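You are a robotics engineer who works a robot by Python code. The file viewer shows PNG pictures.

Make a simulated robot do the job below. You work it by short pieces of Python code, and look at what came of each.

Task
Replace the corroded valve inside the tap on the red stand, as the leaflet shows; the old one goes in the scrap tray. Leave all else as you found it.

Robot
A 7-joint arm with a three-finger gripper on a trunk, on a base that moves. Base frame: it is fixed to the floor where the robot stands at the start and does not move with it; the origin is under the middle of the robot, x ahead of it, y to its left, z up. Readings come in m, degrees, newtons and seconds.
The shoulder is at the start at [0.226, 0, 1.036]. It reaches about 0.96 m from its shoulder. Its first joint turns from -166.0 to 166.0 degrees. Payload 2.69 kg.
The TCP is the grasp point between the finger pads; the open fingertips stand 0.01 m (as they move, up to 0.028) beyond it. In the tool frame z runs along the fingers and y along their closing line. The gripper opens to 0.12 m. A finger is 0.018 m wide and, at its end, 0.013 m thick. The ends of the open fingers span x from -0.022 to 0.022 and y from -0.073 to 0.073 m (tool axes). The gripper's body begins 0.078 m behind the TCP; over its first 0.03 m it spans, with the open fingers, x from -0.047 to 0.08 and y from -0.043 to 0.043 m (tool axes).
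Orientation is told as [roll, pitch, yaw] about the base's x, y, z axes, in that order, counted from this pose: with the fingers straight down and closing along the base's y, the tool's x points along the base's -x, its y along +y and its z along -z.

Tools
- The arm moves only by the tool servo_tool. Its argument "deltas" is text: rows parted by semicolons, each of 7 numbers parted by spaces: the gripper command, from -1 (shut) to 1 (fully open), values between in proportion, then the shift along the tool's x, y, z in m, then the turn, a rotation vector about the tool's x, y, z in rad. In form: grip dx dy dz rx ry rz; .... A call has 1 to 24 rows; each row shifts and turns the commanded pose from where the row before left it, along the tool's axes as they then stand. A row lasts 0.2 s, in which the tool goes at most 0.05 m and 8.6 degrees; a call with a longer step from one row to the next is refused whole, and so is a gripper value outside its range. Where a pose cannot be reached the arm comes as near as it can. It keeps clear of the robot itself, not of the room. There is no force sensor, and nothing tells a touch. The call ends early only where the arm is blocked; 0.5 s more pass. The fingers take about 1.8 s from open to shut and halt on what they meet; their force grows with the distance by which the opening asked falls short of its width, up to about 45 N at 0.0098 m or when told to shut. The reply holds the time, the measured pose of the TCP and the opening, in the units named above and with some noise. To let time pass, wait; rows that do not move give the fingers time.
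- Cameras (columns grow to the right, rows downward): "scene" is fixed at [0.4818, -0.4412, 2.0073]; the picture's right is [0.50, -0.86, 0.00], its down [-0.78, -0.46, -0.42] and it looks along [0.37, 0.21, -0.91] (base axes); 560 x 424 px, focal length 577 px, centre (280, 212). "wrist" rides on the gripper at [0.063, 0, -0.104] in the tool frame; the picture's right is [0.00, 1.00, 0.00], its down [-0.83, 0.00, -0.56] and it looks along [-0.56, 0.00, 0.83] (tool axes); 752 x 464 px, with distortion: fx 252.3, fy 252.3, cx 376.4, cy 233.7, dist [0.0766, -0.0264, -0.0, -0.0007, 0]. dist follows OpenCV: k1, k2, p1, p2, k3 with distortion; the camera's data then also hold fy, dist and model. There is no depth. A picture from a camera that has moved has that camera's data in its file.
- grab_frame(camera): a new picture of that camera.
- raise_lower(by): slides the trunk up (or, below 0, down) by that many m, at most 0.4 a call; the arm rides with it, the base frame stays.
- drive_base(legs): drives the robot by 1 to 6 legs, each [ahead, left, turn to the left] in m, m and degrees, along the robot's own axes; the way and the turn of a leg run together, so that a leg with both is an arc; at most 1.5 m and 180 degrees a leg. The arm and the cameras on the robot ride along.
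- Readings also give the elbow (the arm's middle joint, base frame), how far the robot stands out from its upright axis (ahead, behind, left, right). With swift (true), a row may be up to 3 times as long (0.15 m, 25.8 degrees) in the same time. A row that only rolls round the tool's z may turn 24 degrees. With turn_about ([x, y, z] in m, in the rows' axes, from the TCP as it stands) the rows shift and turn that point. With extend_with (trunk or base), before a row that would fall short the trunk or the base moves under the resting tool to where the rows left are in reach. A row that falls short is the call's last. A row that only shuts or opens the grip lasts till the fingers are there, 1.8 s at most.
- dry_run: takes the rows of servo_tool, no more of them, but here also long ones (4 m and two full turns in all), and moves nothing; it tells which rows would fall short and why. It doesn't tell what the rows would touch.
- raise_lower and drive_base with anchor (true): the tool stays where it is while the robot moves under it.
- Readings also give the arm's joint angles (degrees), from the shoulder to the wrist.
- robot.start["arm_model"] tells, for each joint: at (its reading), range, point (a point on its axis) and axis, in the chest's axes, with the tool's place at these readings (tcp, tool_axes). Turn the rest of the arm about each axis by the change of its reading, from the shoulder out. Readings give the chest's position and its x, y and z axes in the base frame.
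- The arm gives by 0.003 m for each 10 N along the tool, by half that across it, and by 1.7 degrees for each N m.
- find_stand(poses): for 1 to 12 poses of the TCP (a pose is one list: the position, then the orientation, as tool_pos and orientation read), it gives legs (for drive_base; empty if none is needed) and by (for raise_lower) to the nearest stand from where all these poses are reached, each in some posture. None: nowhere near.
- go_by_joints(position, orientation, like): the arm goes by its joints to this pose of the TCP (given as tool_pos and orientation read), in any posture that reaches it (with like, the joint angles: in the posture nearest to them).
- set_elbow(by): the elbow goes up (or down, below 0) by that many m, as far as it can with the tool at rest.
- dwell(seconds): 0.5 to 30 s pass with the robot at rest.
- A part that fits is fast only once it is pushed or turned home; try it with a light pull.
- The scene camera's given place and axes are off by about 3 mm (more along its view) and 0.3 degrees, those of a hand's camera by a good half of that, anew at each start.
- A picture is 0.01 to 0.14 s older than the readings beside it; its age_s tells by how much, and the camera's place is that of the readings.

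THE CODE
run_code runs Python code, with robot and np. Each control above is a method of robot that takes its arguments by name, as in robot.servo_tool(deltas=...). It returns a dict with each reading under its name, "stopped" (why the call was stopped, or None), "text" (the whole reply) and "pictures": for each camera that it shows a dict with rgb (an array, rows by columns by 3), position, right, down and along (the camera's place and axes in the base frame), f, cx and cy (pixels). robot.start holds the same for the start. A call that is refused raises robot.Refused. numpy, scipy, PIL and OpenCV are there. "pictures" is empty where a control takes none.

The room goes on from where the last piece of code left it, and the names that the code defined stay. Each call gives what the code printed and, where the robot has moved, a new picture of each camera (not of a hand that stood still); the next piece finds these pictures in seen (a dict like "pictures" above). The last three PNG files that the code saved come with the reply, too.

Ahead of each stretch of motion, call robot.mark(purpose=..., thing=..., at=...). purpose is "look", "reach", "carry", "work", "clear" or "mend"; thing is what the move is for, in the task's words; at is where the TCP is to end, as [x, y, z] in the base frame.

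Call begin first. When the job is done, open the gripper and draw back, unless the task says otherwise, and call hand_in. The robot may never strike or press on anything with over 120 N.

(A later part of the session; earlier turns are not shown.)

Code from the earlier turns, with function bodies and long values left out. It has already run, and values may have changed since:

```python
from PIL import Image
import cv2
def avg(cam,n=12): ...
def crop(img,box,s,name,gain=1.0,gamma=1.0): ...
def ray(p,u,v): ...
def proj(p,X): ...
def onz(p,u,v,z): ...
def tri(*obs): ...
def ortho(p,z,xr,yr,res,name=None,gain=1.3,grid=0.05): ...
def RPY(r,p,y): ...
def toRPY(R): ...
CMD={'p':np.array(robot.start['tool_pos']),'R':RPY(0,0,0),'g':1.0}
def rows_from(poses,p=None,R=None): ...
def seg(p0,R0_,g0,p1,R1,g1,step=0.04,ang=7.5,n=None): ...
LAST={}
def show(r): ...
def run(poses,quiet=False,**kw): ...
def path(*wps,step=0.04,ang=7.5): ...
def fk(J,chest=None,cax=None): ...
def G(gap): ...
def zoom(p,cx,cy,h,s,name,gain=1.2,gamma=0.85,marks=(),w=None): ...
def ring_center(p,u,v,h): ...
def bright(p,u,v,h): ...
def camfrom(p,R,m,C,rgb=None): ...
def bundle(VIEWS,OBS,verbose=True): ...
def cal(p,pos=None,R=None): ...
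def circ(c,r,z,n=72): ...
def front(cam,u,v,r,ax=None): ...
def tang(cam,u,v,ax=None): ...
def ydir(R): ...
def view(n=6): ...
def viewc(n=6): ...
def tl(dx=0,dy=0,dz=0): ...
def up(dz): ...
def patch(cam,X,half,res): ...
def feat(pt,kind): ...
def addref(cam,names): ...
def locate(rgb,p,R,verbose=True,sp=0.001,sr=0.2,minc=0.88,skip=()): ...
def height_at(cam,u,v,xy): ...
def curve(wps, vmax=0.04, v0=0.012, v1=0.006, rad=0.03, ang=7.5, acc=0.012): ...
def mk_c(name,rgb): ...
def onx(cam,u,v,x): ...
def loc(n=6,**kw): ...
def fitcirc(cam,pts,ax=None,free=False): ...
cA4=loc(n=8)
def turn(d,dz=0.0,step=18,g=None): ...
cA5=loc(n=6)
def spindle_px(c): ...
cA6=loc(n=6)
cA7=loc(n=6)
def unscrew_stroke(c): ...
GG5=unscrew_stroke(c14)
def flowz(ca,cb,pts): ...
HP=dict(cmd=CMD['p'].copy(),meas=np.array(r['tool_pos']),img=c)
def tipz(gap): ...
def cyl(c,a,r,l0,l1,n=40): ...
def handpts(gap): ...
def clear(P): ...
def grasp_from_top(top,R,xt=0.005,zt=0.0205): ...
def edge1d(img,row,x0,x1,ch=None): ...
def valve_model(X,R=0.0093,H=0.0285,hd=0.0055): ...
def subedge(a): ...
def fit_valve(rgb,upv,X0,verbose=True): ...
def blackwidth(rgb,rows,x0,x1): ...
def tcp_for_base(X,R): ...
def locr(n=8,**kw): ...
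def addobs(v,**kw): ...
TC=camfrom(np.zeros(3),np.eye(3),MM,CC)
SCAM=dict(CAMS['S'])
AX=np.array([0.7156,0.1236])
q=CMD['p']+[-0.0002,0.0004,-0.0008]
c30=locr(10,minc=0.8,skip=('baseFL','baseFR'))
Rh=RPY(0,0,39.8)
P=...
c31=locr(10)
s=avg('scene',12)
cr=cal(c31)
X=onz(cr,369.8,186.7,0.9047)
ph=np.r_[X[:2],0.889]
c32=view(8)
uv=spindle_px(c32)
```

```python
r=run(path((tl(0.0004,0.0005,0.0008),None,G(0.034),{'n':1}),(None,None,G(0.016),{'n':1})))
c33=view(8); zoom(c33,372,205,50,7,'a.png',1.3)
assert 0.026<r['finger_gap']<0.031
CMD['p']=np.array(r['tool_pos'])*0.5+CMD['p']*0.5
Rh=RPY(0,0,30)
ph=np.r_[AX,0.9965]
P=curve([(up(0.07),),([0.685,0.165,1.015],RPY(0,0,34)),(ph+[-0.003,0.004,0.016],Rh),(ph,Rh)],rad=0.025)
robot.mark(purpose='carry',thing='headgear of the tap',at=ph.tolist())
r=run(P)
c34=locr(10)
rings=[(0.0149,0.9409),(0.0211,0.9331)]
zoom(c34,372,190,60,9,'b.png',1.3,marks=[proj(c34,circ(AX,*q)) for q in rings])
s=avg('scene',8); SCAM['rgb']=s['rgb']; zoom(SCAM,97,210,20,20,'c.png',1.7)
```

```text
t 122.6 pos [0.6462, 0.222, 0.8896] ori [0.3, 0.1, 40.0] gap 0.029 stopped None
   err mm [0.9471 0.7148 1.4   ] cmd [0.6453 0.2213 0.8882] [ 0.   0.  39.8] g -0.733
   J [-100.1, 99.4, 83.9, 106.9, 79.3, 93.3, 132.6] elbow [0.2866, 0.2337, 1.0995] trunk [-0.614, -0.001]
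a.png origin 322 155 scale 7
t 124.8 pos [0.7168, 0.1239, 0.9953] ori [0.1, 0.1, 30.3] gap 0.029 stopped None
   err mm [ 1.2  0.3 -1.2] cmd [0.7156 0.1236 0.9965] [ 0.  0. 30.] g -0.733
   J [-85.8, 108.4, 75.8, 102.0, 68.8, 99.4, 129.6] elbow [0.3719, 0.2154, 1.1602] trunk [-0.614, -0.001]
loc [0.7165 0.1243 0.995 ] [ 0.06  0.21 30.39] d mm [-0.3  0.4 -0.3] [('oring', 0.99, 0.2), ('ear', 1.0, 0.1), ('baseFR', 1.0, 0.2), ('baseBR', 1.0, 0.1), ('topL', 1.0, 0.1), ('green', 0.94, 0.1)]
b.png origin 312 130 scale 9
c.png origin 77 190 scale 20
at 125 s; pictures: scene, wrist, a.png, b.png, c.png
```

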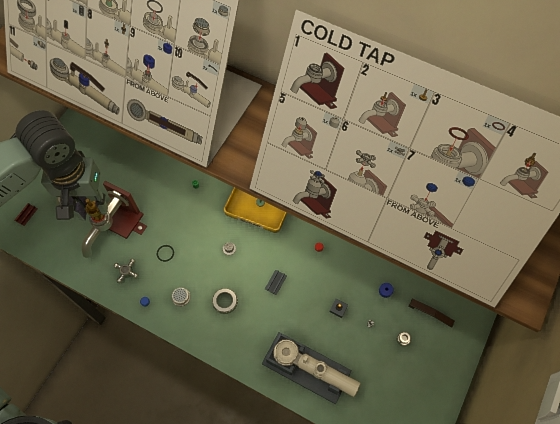

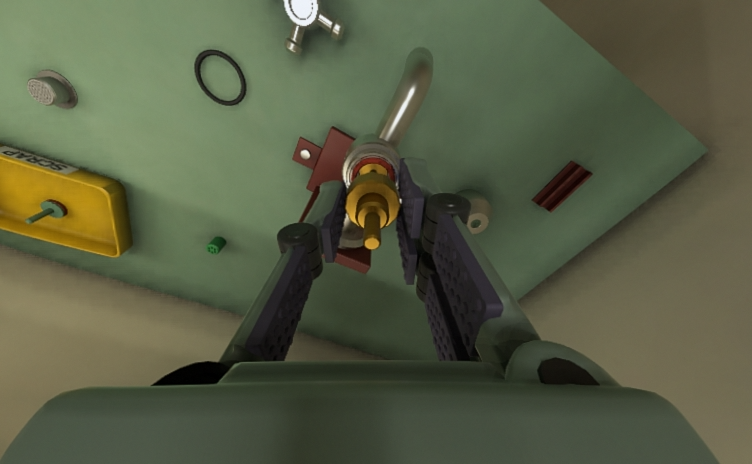

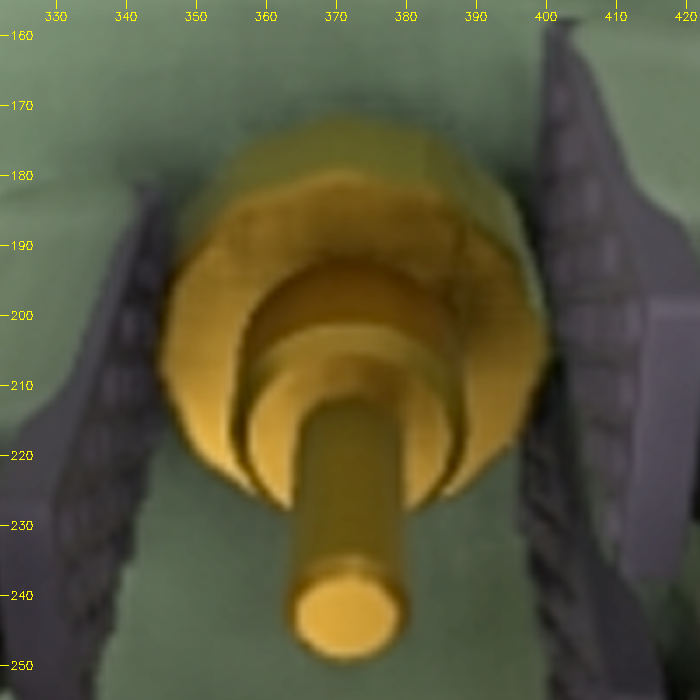

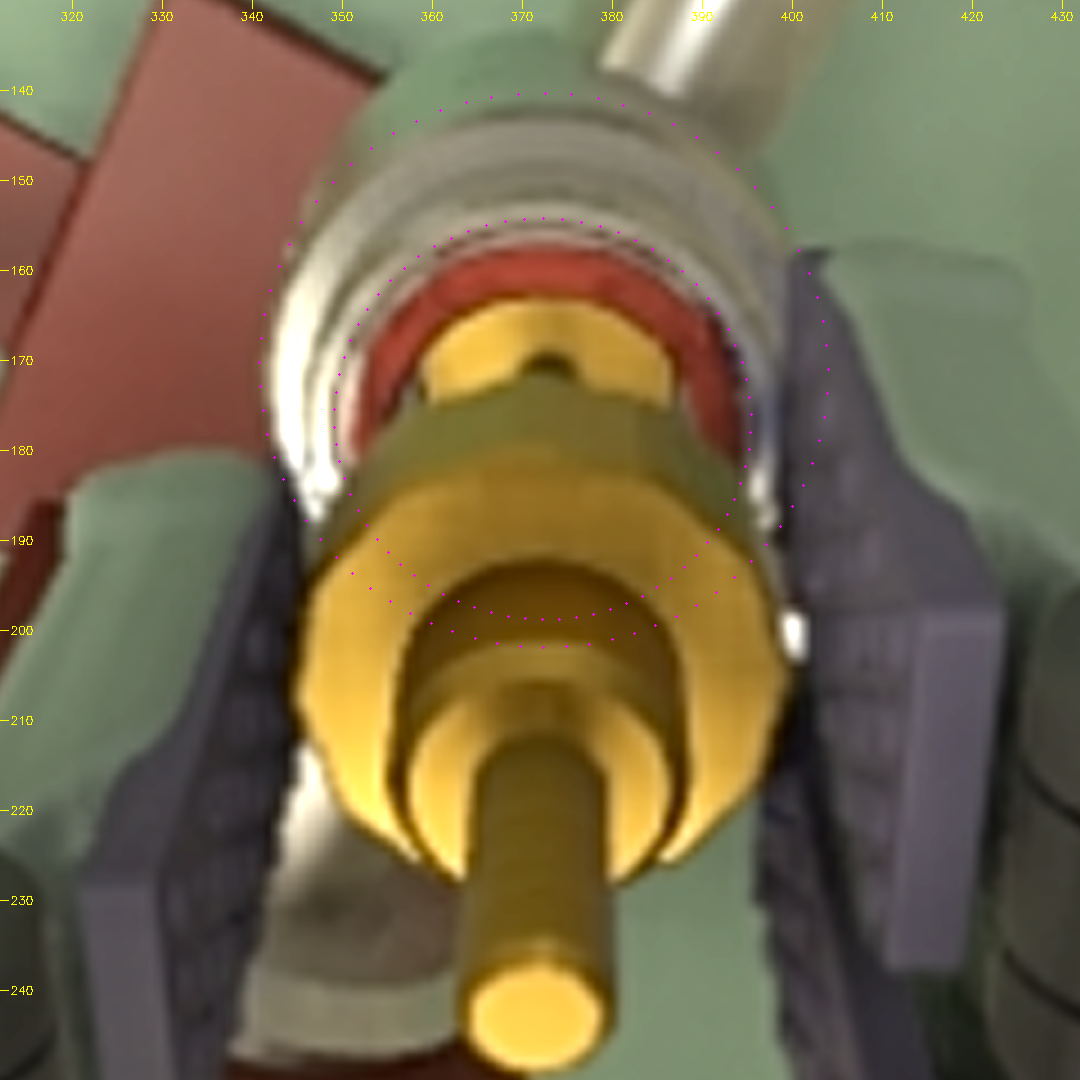

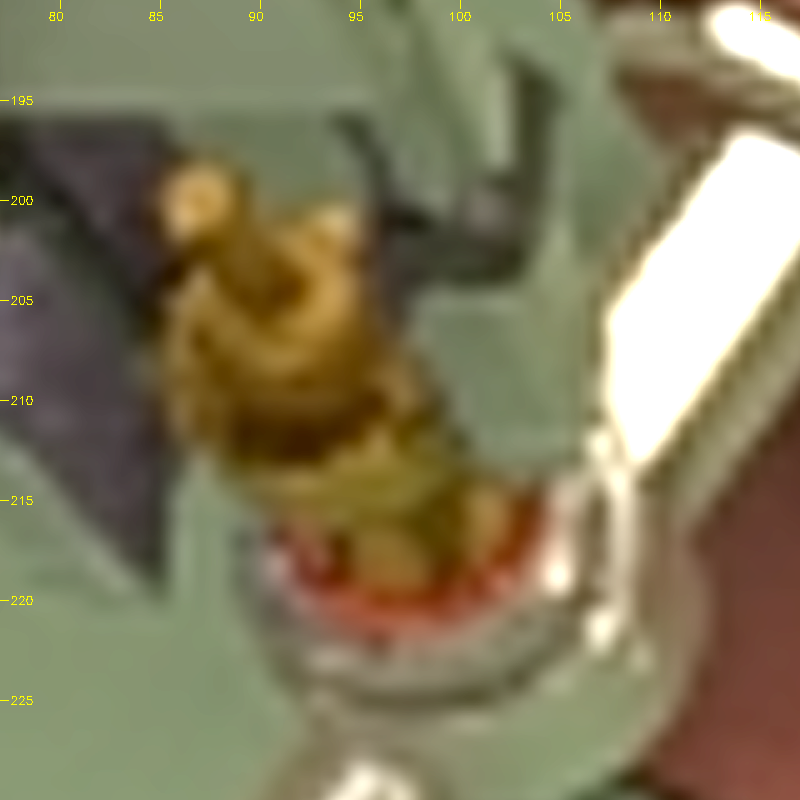

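```python
def top_px(c):
    a=c['rgb'].astype(float); Y=a[...,0]+a[...,1]-1.2*a[...,2]
    sub=Y[232:256,360:384]; m=(sub>0.5*(np.percentile(sub,90)+np.percentile(sub,25))).astype(np.uint8)
    m=cv2.morphologyEx(m,cv2.MORPH_OPEN,np.ones((5,5),np.uint8)); n,lab,st,cen=cv2.connectedComponentsWithStats(m); k=1+st[1:,4].argmax(); return cen[k]+[360,232]
ax=[]
for c in (cA4,cA5,cA6,cA7,GG5['img']):
    cc=locate(c['rgb'],c['tp'],c['tR'],verbose=False,sp=0.0015); uv=top_px(cc)
    print(cc['tp'],toRPY(cc['tR']).round(2),uv,tang(cc,*uv)); ax.append(cc['tp']+cc['tR']@np.array([0,onz(TC,*uv,-0.016)[1],0.035]))
print(np.mean(ax,0),np.std(ax,0))
uv=top_px(c34); print(uv,onz(TC,*uv,-0.016))
print('spigot now',c34['tp']+c34['tR']@np.array([0,onz(TC,*uv,-0.016)[1],0.039]))
print('valve stem base front',onz(c34,373,168.7,0.928),'-> centre approx',onz(c34,373,168.7,0.928)-0.0025*c34['tR'][:,0])
```

```text
[0.7156 0.1236 0.9718] [ 0.23  0.02 -4.04] [371.9213 241.9843] (0.0004, 0.9872)
[0.7162 0.1235 0.9722] [ 0.  -0.1 -4.2] [371.7786 243.6107] (0.0004, 0.9896)
[0.7161 0.1233 0.9751] [ 0.05  0.11 -4.33] [371.6107 241.9618] (0.0001, 0.9913)
[0.7164 0.1234 0.9758] [ 0.12 -0.05 -4.23] [371.5 243. ] (0.0002, 0.9932)
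[0.7161 0.1232 0.9773] [ 0.23 -0.06 -4.61] [370.9767 242.4574] (0.0003, 0.994)
[0.7161 0.1238 0.9394] [0.0003 0.0003 0.0021]
[371.5 243. ] [-0.0002  0.0003 -0.016 ]
spigot now [0.7162 0.1246 0.956 ]
valve stem base front [0.7142 0.1232 0.928 ] -> centre approx [0.7164 0.1244 0.928 ]
at 125 s; pictures: none, as the robot has not moved
```

```python
AXs=np.array([0.7161,0.1238])
def spig(c): return c['tp']+c['tR']@np.array([0,0.0003,0.039])
q=CMD['p']+[0,-0.0006,-0.0125]
robot.mark(purpose='carry',thing='headgear of the tap (into the body)',at=q.tolist())
r=run(path((CMD['p']+[0,-0.0006,-0.003],None,None,{'n':1}),(q,None,None,{'n':3})))
c35=locr(10); print('spigot',spig(c35),top_px(c35))
zoom(c35,372,195,50,9,'b.png',1.3,marks=[proj(c35,circ(AXs,*q)) for q in [(0.0144,0.9409),(0.0206,0.9331)]])
```

```text
t 125.9 pos [0.716, 0.1247, 0.9829] ori [0.0, 0.2, 30.3] gap 0.029 stopped None
   err mm [ 0.4  1.7 -1.1] cmd [0.7156 0.123  0.984 ] [ 0.  0. 30.] g -0.733
   J [-85.9, 107.5, 76.7, 102.9, 69.8, 98.5, 129.3] elbow [0.3731, 0.2175, 1.1531] trunk [-0.614, -0.001]
loc [0.7178 0.1254 0.9821] [-0.19  0.54 30.36] d mm [ 1.8  0.7 -0.8] [('oring', 0.98, 0.3), ('ear', 1.0, 0.1), ('baseFR', 1.0, 0.0), ('baseBR', 1.0, 0.2), ('baseFL', 0.88, 2.5), ('topR', 0.9, 6.4), ('topL', 1.0, 0.3), ('green', 0.94, 0.1)]
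spigot [0.7174 0.1253 0.9431] [371.5 243. ]
b.png origin 322 145 scale 9
at 126 s; pictures: scene, wrist, b.png
```

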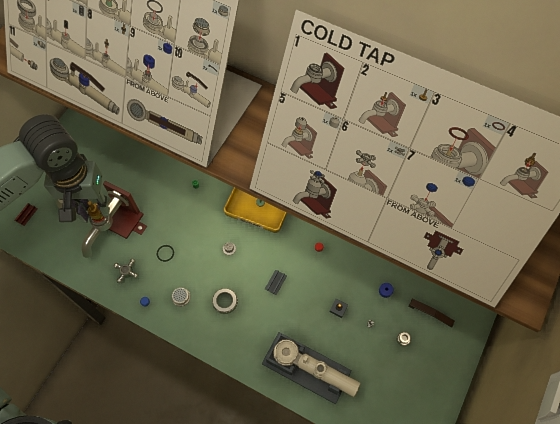

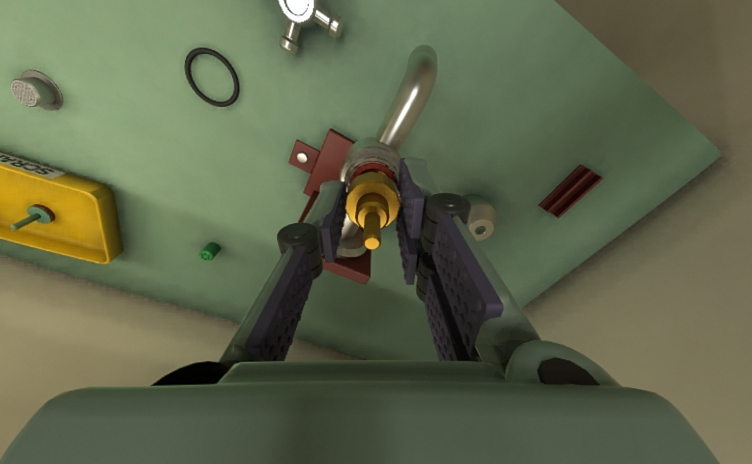

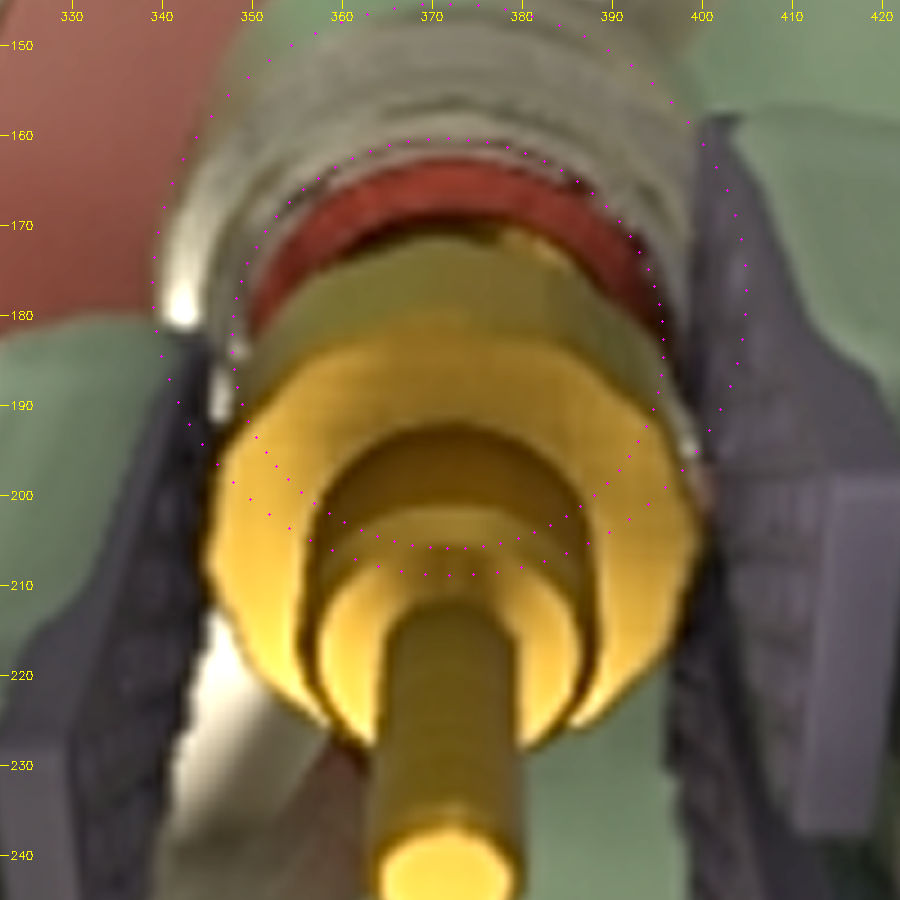

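```python
_locate=locate
import io,contextlib,re,ast
def locate(rgb,p,R,verbose=True,skip=(),**kw):
    skip=set(skip)
    for it in range(4):
        b=io.StringIO()
        with contextlib.redirect_stdout(b): c=_locate(rgb,p,R,verbose=True,skip=skip,**kw)
        s=b.getvalue(); L=ast.literal_eval(s[s.rindex('] [')+2:].strip()) if s.strip().endswith(')]') else []
        bad=[l for l in L if l[2]>0.8]
        if not bad: break
        skip.add(max(bad,key=lambda l:l[2])[0])
    if verbose: print(s.strip())
    return c
c35=locate(c35['rgb'],np.array([0.716,0.1247,0.9829]),RPY(0,0.2,30.3)); print('spigot',spig(c35))
zoom(c35,372,180,35,14,'b.png',1.5,marks=[proj(c35,circ(AXs,*q)) for q in [(0.0144,0.9409),(0.0206,0.9331)]])
cc=locate(GG5['img']['rgb'],GG5['img']['tp'],GG5['img']['tR']); zoom(cc,372,180,35,14,'a.png',1.5,marks=[proj(cc,circ(AXs,*q)) for q in [(0.0144,0.9409),(0.0206,0.9331)]]); print(spig(cc))
```

```text
loc [0.7173 0.1246 0.9825] [ 0.01  0.28 30.41] d mm [ 1.3 -0.1 -0.4] [('oring', 0.98, 0.2), ('ear', 1.0, 0.1), ('baseFR', 1.0, 0.1), ('baseBR', 1.0, 0.2), ('topL', 1.0, 0.1), ('green', 0.94, 0.2)]
spigot [0.717  0.1248 0.9435]
b.png origin 337 145 scale 14
loc [0.7161 0.1231 0.9773] [ 0.23 -0.07 -4.61] d mm [0.1 0.2 0.3] [('oring', 0.99, 0.1), ('baseFR', 1.0, 0.1), ('baseFL', 0.99, 0.1), ('topR', 1.0, 0.0)]
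a.png origin 337 145 scale 14
[0.7162 0.1236 0.9383]
at 126 s; pictures: b.png, a.png
```

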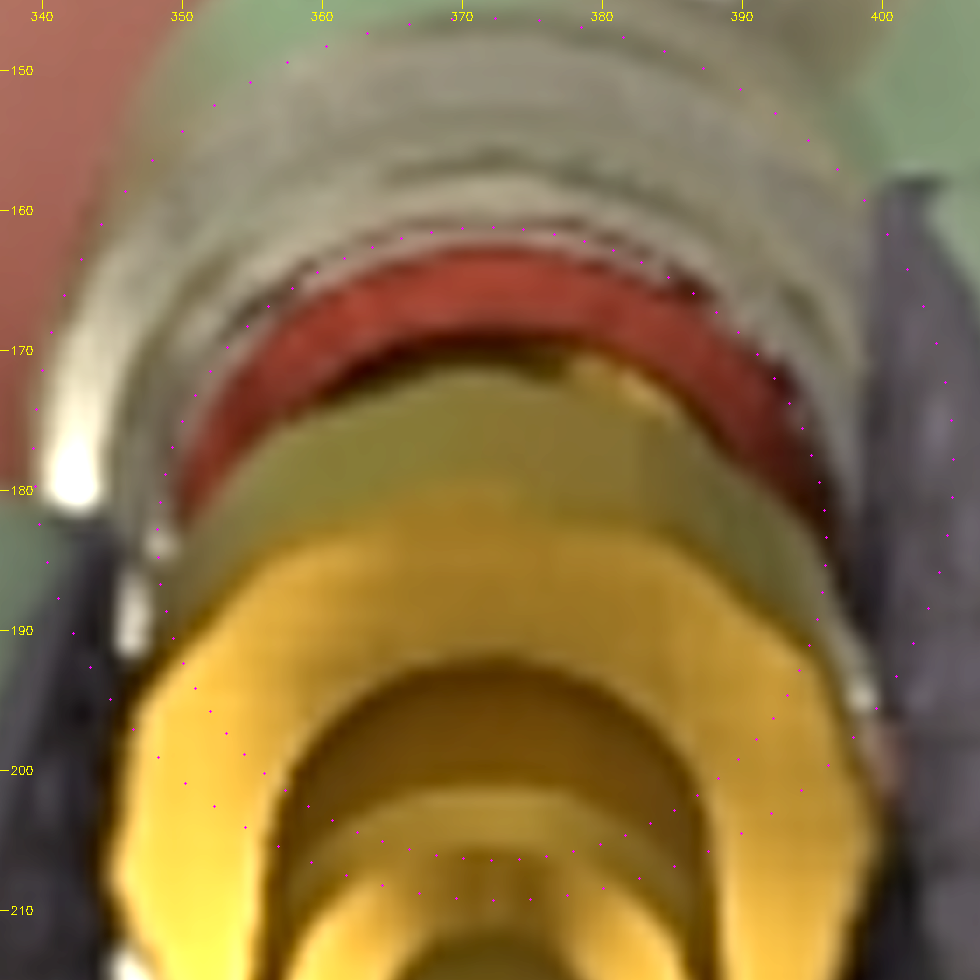

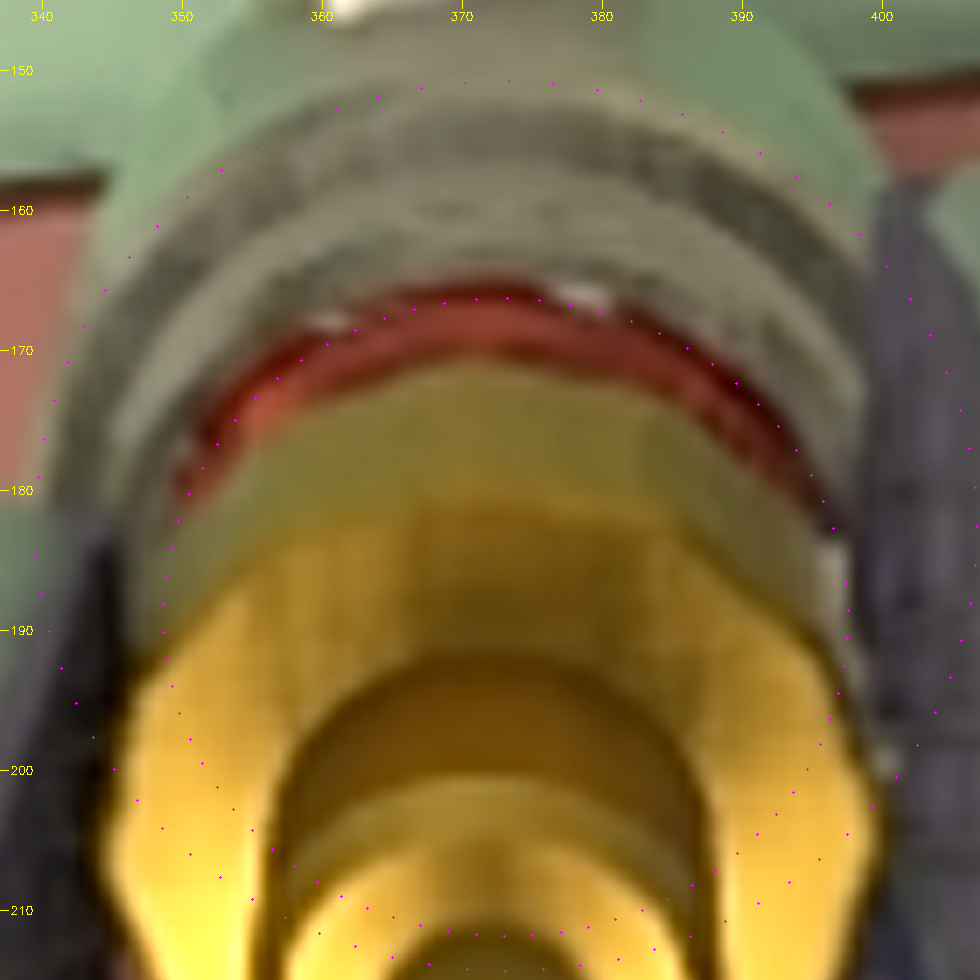

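```python
q=CMD['p']+[-0.0008,-0.0009,-0.0062]
robot.mark(purpose='carry',thing='headgear of the tap (onto its thread)',at=q.tolist())
r=run(path((CMD['p']+[-0.0008,-0.0009,-0.0015],None,None,{'n':1}),(q,None,None,{'n':2})))
c36=locr(10); print('spigot',spig(c36),top_px(c36))
zoom(c36,372,180,35,14,'b.png',1.5,marks=[proj(c36,circ(AXs,*q)) for q in [(0.0144,0.9409),(0.0206,0.9331)]])
```

```text
t 126.7 pos [0.7162, 0.1226, 0.9779] ori [0.2, 0.1, 30.4] gap 0.029 stopped None
   err mm [1.4 0.5 0.1] cmd [0.7148 0.1221 0.9778] [ 0.  0. 30.] g -0.733
   J [-86.1, 107.3, 77.0, 103.6, 70.2, 98.1, 128.9] elbow [0.3703, 0.2176, 1.1538] trunk [-0.614, -0.001]
loc [0.7163 0.1237 0.9783] [ 0.2   0.21 30.44] d mm [0.1 1.1 0.4] [('oring', 0.98, 0.3), ('ear', 1.0, 0.1), ('baseFR', 1.0, 0.3), ('baseBR', 1.0, 0.2), ('topL', 1.0, 0.1), ('green', 0.94, 0.2)]
spigot [0.7159 0.1241 0.9393] [371.4729 242.9612]
b.png origin 337 145 scale 14
at 127 s; pictures: scene, wrist, b.png
```

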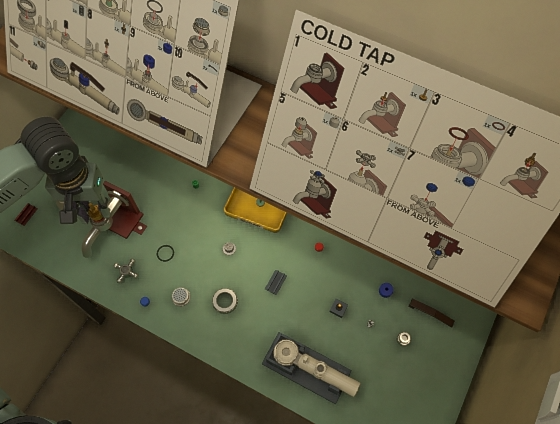

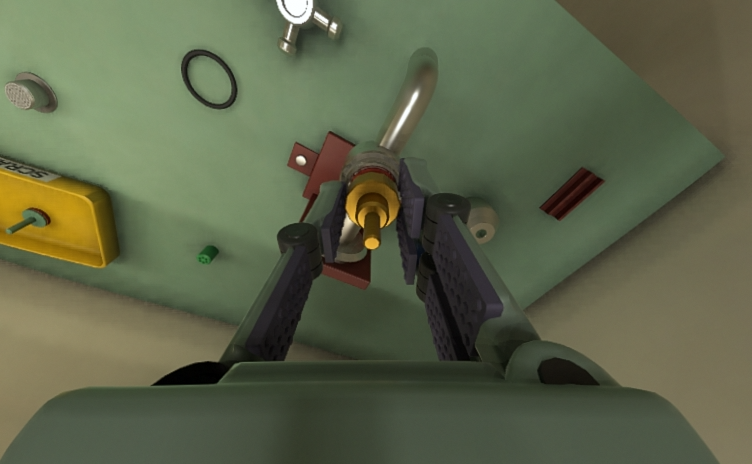

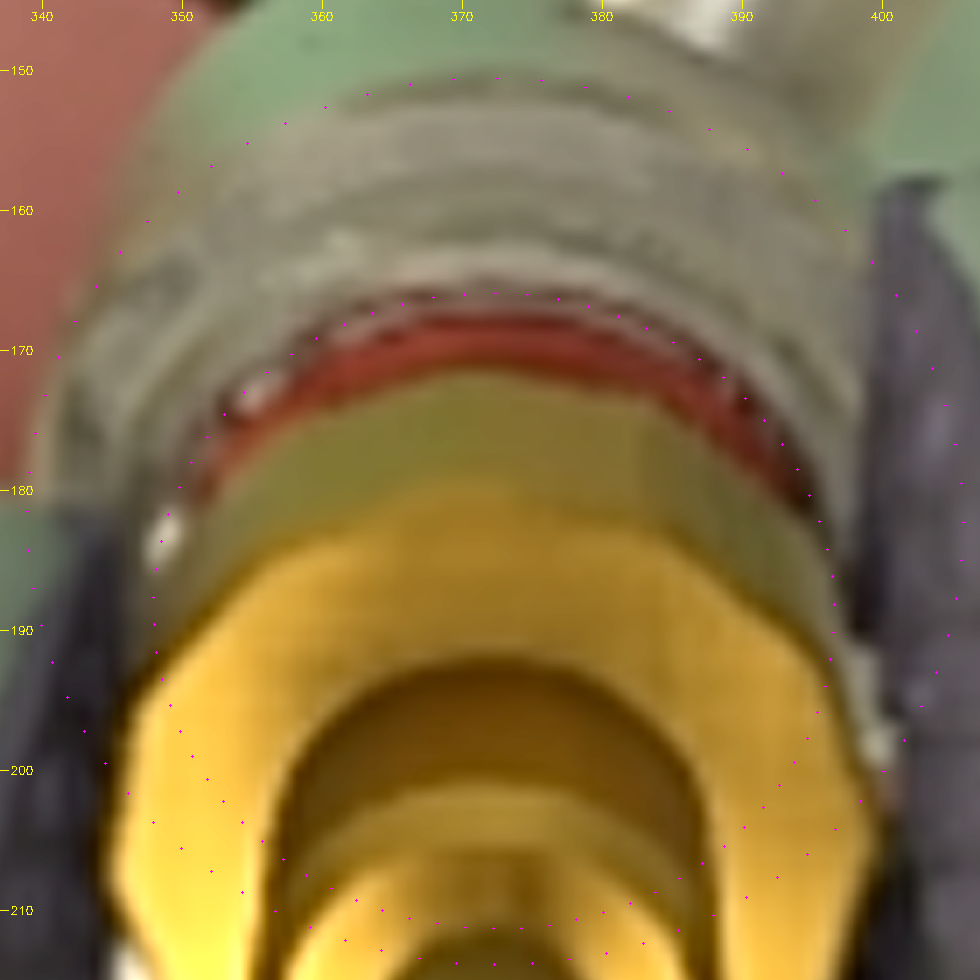

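```python
robot.mark(purpose='work',thing='headgear of the tap (screw in)',at=up(-0.002).tolist())
r=run(turn(168,0.0003,step=21))
r=run(turn(-30,-0.0012,step=15)+[],quiet=True) if False else r
P=turn(-202,-0.0025,step=18.4)
r=run(P)
c37=locr(10); uv=top_px(c37); print('spigot',spig(c37),uv,tang(c37,*uv,AXs))
zoom(c37,372,195,50,9,'b.png',1.3)
```

```text
t 128.7 pos [0.7161, 0.1233, 0.9778] ori [-0.5, 0.0, -162.2] gap 0.0289 stopped None
   err mm [ 1.3  1.2 -0.3] cmd [0.7148 0.1221 0.9781] [   0.    0. -162.] g -0.733
   J [-87.2, 112.5, 80.8, 103.5, 66.3, 93.3, -36.5] elbow [0.3667, 0.2084, 1.1756] trunk [-0.614, -0.001]
t 131.7 pos [0.7149, 0.1234, 0.9761] ori [0.1, -0.1, -3.5] gap 0.0289 stopped None
   err mm [0.1 1.3 0.5] cmd [0.7148 0.1221 0.9756] [ 0.  0. -4.] g -0.733
   J [-85.1, 102.9, 74.2, 103.8, 73.5, 101.7, 161.4] elbow [0.379, 0.2229, 1.1261] trunk [-0.614, -0.001]
loc [0.7167 0.1233 0.9768] [ 0.13 -0.07 -3.56] d mm [ 1.8 -0.1  0.7] [('oring', 0.99, 0.3), ('baseFR', 1.0, 0.2), ('baseFL', 0.99, 0.1), ('topR', 0.98, 0.2)]
spigot [0.7168 0.1237 0.9378] [371.938 243.   ] (0.0, 0.9939)
b.png origin 322 145 scale 9
at 132 s; pictures: scene, wrist, b.png
```

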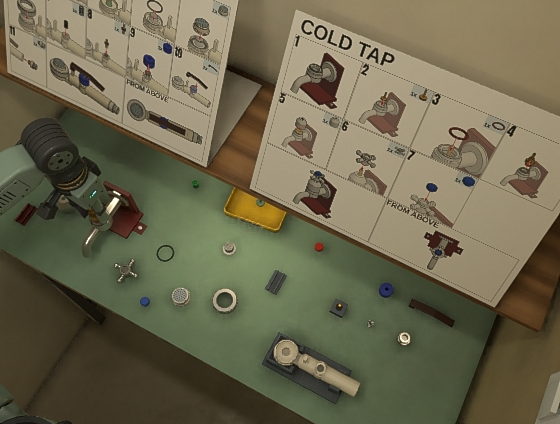

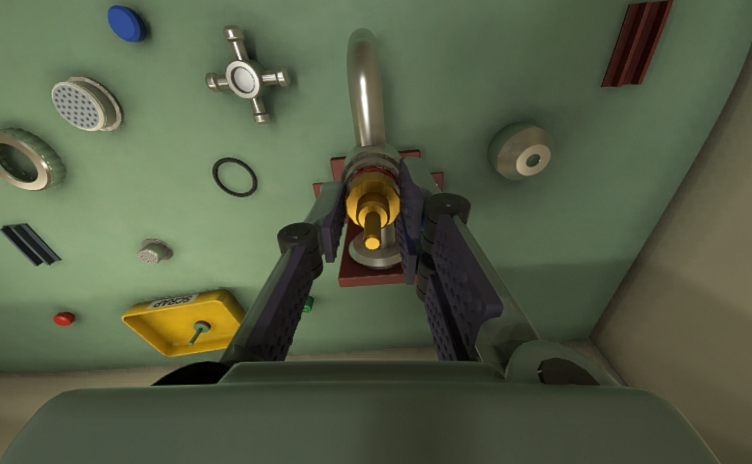

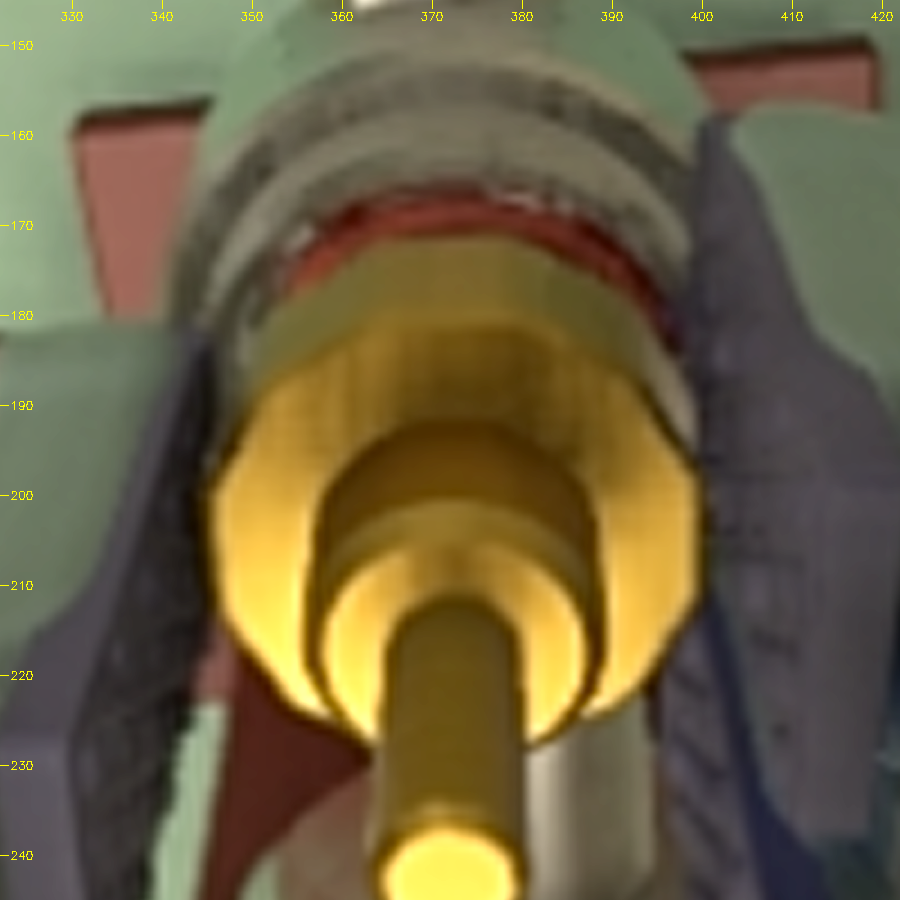

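```python
def rewind(d=326,dz=0.001):
    robot.mark(purpose='work',thing='headgear of the tap (screw in, new grip)',at=up(dz).tolist())
    run(path((up(dz),None,G(0.040),{'n':1})),quiet=True)
    r=run(turn(d,0,step=23.4))
    c=locr(6); uv=top_px(c); X=onz(TC,*uv,-0.016); print('top px',uv,'tool',X,'top z',tang(c,*uv,AXs))
    return c,X
def regrip(X):
    # a high picture row is either height or x; keep the correction small
    q=tl(np.clip(X[0],-0.002,0.002)*0.6,np.clip(X[1]-0.0003,-0.002,0.002),0)
    r=run(path((q,None,G(0.034),{'n':1}),(None,None,G(0.016),{'n':1})))
    return r
c38,X=rewind()
zoom(c38,372,205,50,7,'a.png',1.3)
r=regrip(X); z0=r['tool_pos'][2]
robot.mark(purpose='work',thing='headgear of the tap (screw in)',at=up(-0.0026).tolist())
r=run(turn(-326,-0.0026,step=20.4)); print('dz',r['tool_pos'][2]-z0)
c39=locr(10); uv=top_px(c39); print('spigot',spig(c39),uv,tang(c39,*uv,AXs))
zoom(c39,372,205,50,7,'b.png',1.3)
```

```text
t 135.6 pos [0.7159, 0.1222, 0.9749] ori [-0.1, 0.0, -37.7] gap 0.0398 stopped None
   err mm [ 1.1  0.1 -1.7] cmd [0.7148 0.1221 0.9766] [  0.   0. -38.] g -0.333
   J [-86.9, 110.5, 79.7, 103.8, 67.5, 94.5, -161.9] elbow [0.3672, 0.2118, 1.1689] trunk [-0.614, -0.001]
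loc [0.716  0.122  0.9757] [  0.03   0.01 -37.84] d mm [ 0.1 -0.2  0.8] [('baseFL', 0.99, 0.1), ('topR', 1.0, 0.1)]
top px [373.8065 243.1129] tool [-0.0002  0.0013 -0.016 ] top z (0.0002, 0.9934)
a.png origin 322 155 scale 7
t 136.7 pos [0.7176, 0.1225, 0.9759] ori [0.0, 0.0, -37.8] gap 0.0293 stopped None
   err mm [ 2.0746 -0.3001 -0.7   ] cmd [0.7155 0.1228 0.9766] [  0.   0. -38.] g -0.733
   J [-86.8, 110.6, 79.8, 103.6, 67.6, 94.5, -161.6] elbow [0.3686, 0.2115, 1.173] trunk [-0.614, -0.001]
t 140.5 pos [0.7156, 0.1222, 0.9723] ori [0.2, -0.3, -4.4] gap 0.0293 stopped None
   err mm [ 0.0746 -0.6001 -1.7   ] cmd [0.7155 0.1228 0.974 ] [ 0.  0. -4.] g -0.733
   J [-85.0, 102.3, 73.8, 103.9, 74.1, 102.1, 162.1] elbow [0.3771, 0.2233, 1.1217] trunk [-0.614, -0.001]
dz -0.0035999999999999366
loc [0.7172 0.1234 0.974 ] [ 0.18 -0.27 -4.36] d mm [1.6 1.2 1.7] [('oring', 0.98, 0.2), ('baseFR', 1.0, 0.2), ('baseFL', 0.99, 0.1), ('topR', 0.98, 0.3)]
spigot [0.7174 0.1238 0.935 ] [371.4752 243.461 ] (0.0, 0.9919)
b.png origin 322 155 scale 7
at 140 s; pictures: scene, wrist, a.png, b.png
```

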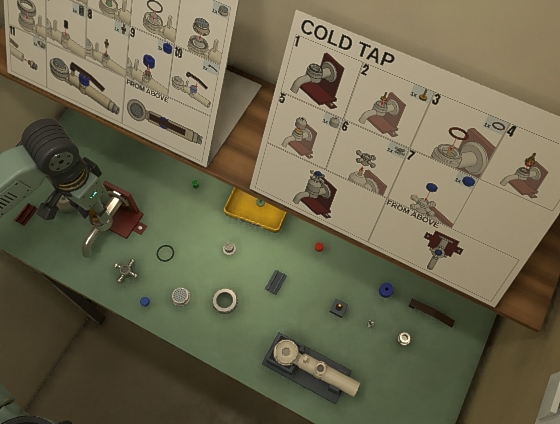

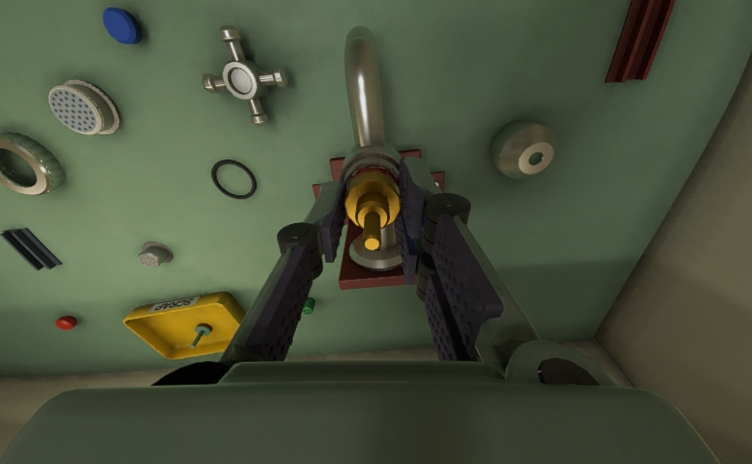

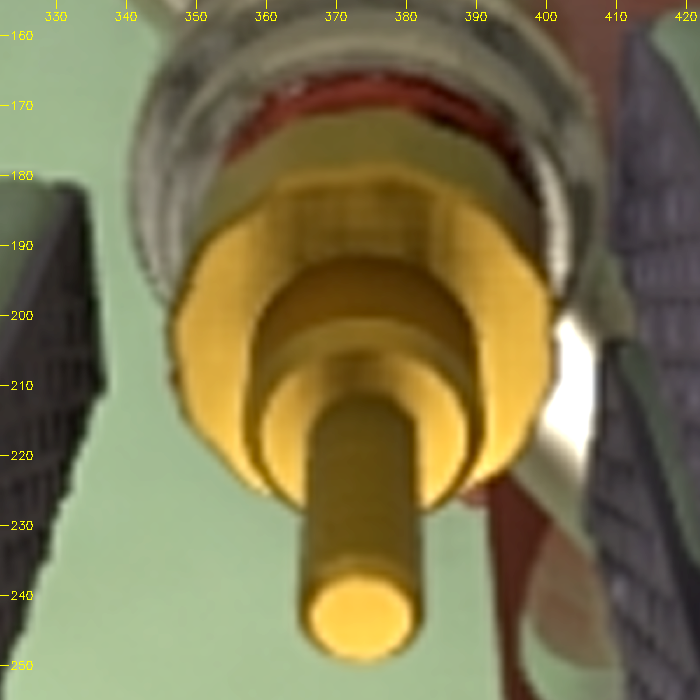

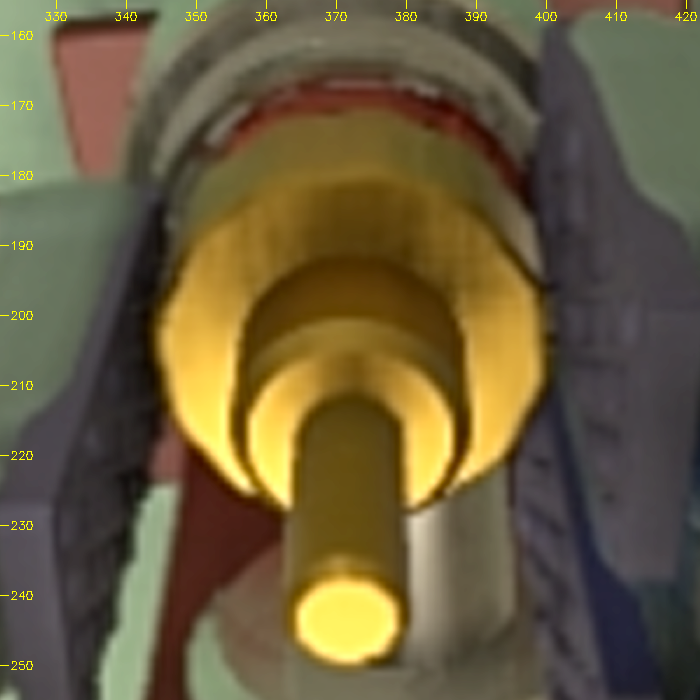

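```python
for k in range(2):
    c,X=rewind(dz=0.0006)
    X[0]=0
    r=regrip(X); z0=r['tool_pos'][2]
    robot.mark(purpose='work',thing='headgear of the tap (screw in)',at=up(-0.0023).tolist())
    r=run(turn(-326,-0.0023,step=20.4)); print('dz',r['tool_pos'][2]-z0)
    c40=locr(10); uv=top_px(c40); print('spigot',spig(c40),uv,tang(c40,*uv,AXs))
    if r['stopped'] or abs(r['orientation'][2]+4)>1.5: break
zoom(c40,372,205,50,7,'b.png',1.3)
```

```text
t 144.3 pos [0.7171, 0.1231, 0.9734] ori [0.0, 0.0, -37.7] gap 0.04 stopped None
   err mm [ 1.5746  0.2999 -1.2   ] cmd [0.7155 0.1228 0.9746] [  0.   0. -38.] g -0.333
   J [-87.2, 112.8, 81.6, 103.6, 65.9, 92.3, -160.7] elbow [0.3688, 0.2047, 1.1817] trunk [-0.614, -0.001]
loc [0.7164 0.1231 0.9741] [  0.13   0.08 -37.82] d mm [-0.7 -0.   0.7] [('baseFL', 0.99, 0.1), ('topR', 1.0, 0.1)]
top px [370.5    243.9219] tool [-0.0007 -0.0001 -0.016 ] top z (0.0004, 0.9921)
t 145.4 pos [0.7159, 0.1233, 0.9758] ori [0.0, 0.0, -37.7] gap 0.0289 stopped None
   err mm [0.6163 0.8092 1.2   ] cmd [0.7153 0.1225 0.9746] [  0.   0. -38.] g -0.733
   J [-87.4, 112.8, 81.6, 103.8, 65.9, 92.2, -160.8] elbow [0.3635, 0.2073, 1.1808] trunk [-0.614, -0.001]
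t 149.0 pos [0.7156, 0.1231, 0.9723] ori [0.1, 0.0, -4.0] gap 0.0289 stopped None
   err mm [ 0.3163  0.6092 -0.    ] cmd [0.7153 0.1225 0.9723] [ 0.  0. -4.] g -0.733
   J [-84.5, 100.6, 72.9, 104.1, 75.3, 103.7, 161.2] elbow [0.3829, 0.2267, 1.1117] trunk [-0.614, -0.001]
dz -0.0034999999999999476
loc [0.7166 0.1237 0.9724] [ 0.15 -0.02 -4.1 ] d mm [1.  0.6 0.1] [('oring', 0.99, 0.3), ('baseFR', 1.0, 0.3), ('baseBR', 0.9, 0.5), ('baseFL', 0.93, 0.3), ('topR', 0.99, 0.1)]
spigot [0.7167 0.1241 0.9334] [371.0866 244.8661] (0.0001, 0.9907)
t 152.9 pos [0.7155, 0.1214, 0.9722] ori [0.0, 0.2, -37.7] gap 0.04 stopped None
   err mm [ 0.2163 -1.0908 -0.7   ] cmd [0.7153 0.1225 0.9729] [  0.   0. -38.] g -0.333
   J [-87.3, 113.3, 82.1, 104.0, 65.6, 91.7, -160.7] elbow [0.3649, 0.2074, 1.1817] trunk [-0.614, -0.001]
loc [0.7159 0.122  0.9728] [  0.17   0.24 -37.8 ] d mm [0.4 0.6 0.6] [('baseFL', 0.99, 0.1), ('topR', 1.0, 0.1)]
top px [373.5    243.0781] tool [-0.0002  0.0012 -0.016 ] top z (0.0005, 0.9905)
t 154.1 pos [0.7172, 0.1245, 0.9727] ori [0.1, 0.2, -37.7] gap 0.0289 stopped None
   err mm [ 1.3808  1.3239 -0.2   ] cmd [0.7158 0.1232 0.9729] [  0.   0. -38.] g -0.733
   J [-87.2, 113.3, 82.1, 103.8, 65.7, 91.8, -160.6] elbow [0.3679, 0.2035, 1.1846] trunk [-0.614, -0.001]
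t 157.8 pos [0.7167, 0.1235, 0.9705] ori [0.1, -0.1, -4.3] gap 0.0287 stopped None
   err mm [ 0.8808  0.3239 -0.1   ] cmd [0.7158 0.1232 0.9706] [ 0.  0. -4.] g -0.733
   J [-84.7, 101.5, 73.8, 104.0, 74.8, 102.6, 161.7] elbow [0.3816, 0.2246, 1.1183] trunk [-0.614, -0.001]
dz -0.0021999999999999797
loc [0.7173 0.1239 0.9708] [ 0.18 -0.02 -4.36] d mm [0.6 0.4 0.3] [('oring', 0.99, 0.3), ('baseFR', 1.0, 0.3), ('baseFL', 0.94, 0.1), ('topR', 0.98, 0.3)]
spigot [0.7173 0.1243 0.9318] [370.9603 243.1587] (0.0003, 0.9887)
b.png origin 322 155 scale 7
at 158 s; pictures: scene, wrist, b.png
```

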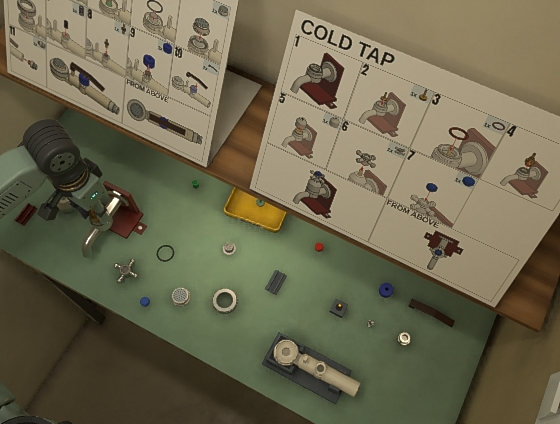

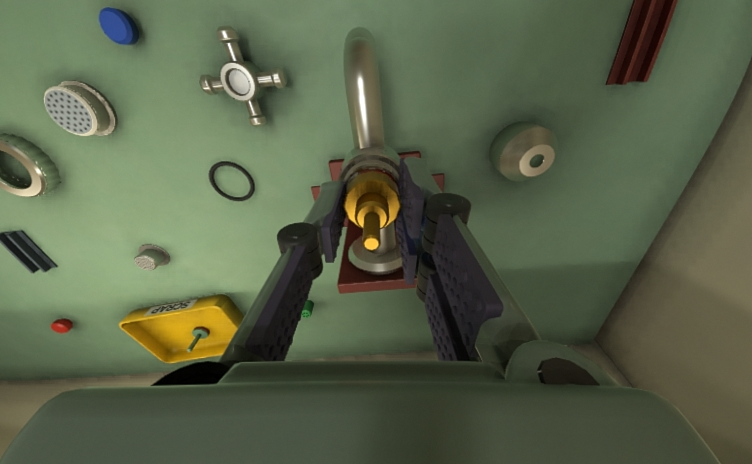

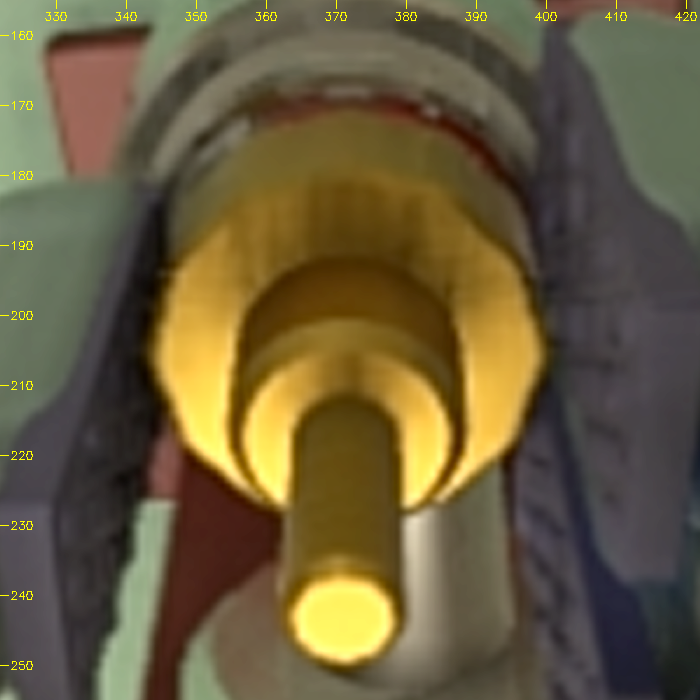

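```python
c,X=rewind(d=328,dz=0.0006)
X[0]=0
r=regrip(X); z0=r['tool_pos'][2]
cG=view(6)
robot.mark(purpose='work',thing='headgear of the tap (screw home)',at=up(-0.002).tolist())
def lag(r): return (r['orientation'][2]-toRPY(CMD['R'])[2]+180)%360-180
r=run(turn(-200,-0.0014,step=20)); tot=200; print(tot,'lag',lag(r))
imgs=[view(4)]
while lag(r)<1.3 and tot<328 and not r['stopped']:
    d=min(32,328-tot); r=run(turn(-d,-0.00016,step=11),quiet=True); tot+=d
    imgs.append(view(4)); print(tot,'lag',round(lag(r),2),r['tool_pos'],r['finger_gap'],r['joint angles'][6])
c41=locr(10); uv=top_px(c41); print('spigot',spig(c41),uv,tang(c41,*uv,AXs))
def strip(cs,name,box=(340,160,404,255),s=5):
    Image.fromarray(np.hstack([cv2.resize(np.clip(c['rgb'][box[1]:box[3],box[0]:box[2]]*1.3,0,255).astype(np.uint8),None,fx=s,fy=s,interpolation=cv2.INTER_CUBIC) for c in cs])).save(name)
strip([cG]+imgs[-4:],'a.png')
```

```text
t 162.2 pos [0.7166, 0.1227, 0.9724] ori [0.0, 0.1, -35.8] gap 0.0405 stopped None
   err mm [ 0.7808 -0.4761  1.2   ] cmd [0.7158 0.1232 0.9712] [  0.   0. -36.] g -0.333
   J [-87.0, 111.7, 81.0, 103.8, 66.9, 93.1, -163.3] elbow [0.3685, 0.2083, 1.1758] trunk [-0.614, -0.001]
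loc [0.7166 0.1224 0.972 ] [  0.1    0.1  -35.95] d mm [ 0.  -0.3 -0.4] [('baseFL', 0.99, 0.1), ('topR', 1.0, 0.1)]
top px [371.7851 241.157 ] tool [ 0.0008  0.0005 -0.016 ] top z (0.0003, 0.9887)
t 163.3 pos [0.7153, 0.1232, 0.972] ori [0.0, 0.1, -35.8] gap 0.0287 stopped None
   err mm [-0.6101 -0.1013  0.8   ] cmd [0.7159 0.1233 0.9712] [  0.   0. -36.] g -0.733
   J [-87.1, 111.7, 81.0, 103.8, 66.9, 93.1, -163.2] elbow [0.3667, 0.21, 1.1741] trunk [-0.614, -0.001]
t 165.7 pos [0.7165, 0.1241, 0.9715] ori [-0.1, -0.3, 124.0] gap 0.0287 stopped None
   err mm [0.5899 0.7987 1.7   ] cmd [0.7159 0.1233 0.9698] [  0.   0. 124.] g -0.733
   J [-85.1, 103.2, 74.8, 103.9, 73.4, 101.3, 33.9] elbow [0.3773, 0.224, 1.1291] trunk [-0.614, -0.001]
200 lag 5.684341886080802e-14
232 lag -0.1 [0.7164, 0.1241, 0.9714] 0.0287 65.9
264 lag 0.4 [0.7166, 0.124, 0.9712] 0.0287 97.5
296 lag 0.6 [0.7166, 0.124, 0.9711] 0.0287 129.6
328 lag 0.4 [0.7172, 0.1237, 0.9705] 0.0291 160.9
loc [0.7173 0.1235 0.9699] [ 0.08  0.23 -3.81] d mm [ 0.1 -0.2 -0.6] [('oring', 0.99, 0.3), ('baseFR', 1.0, 0.4), ('baseBR', 0.89, 0.5), ('baseFL', 0.88, 0.4), ('topR', 0.99, 0.1)]
spigot [0.7172 0.1239 0.9309] [371.4485 242.6103] (0.0001, 0.9877)
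at 170 s; pictures: scene, wrist, a.png
```

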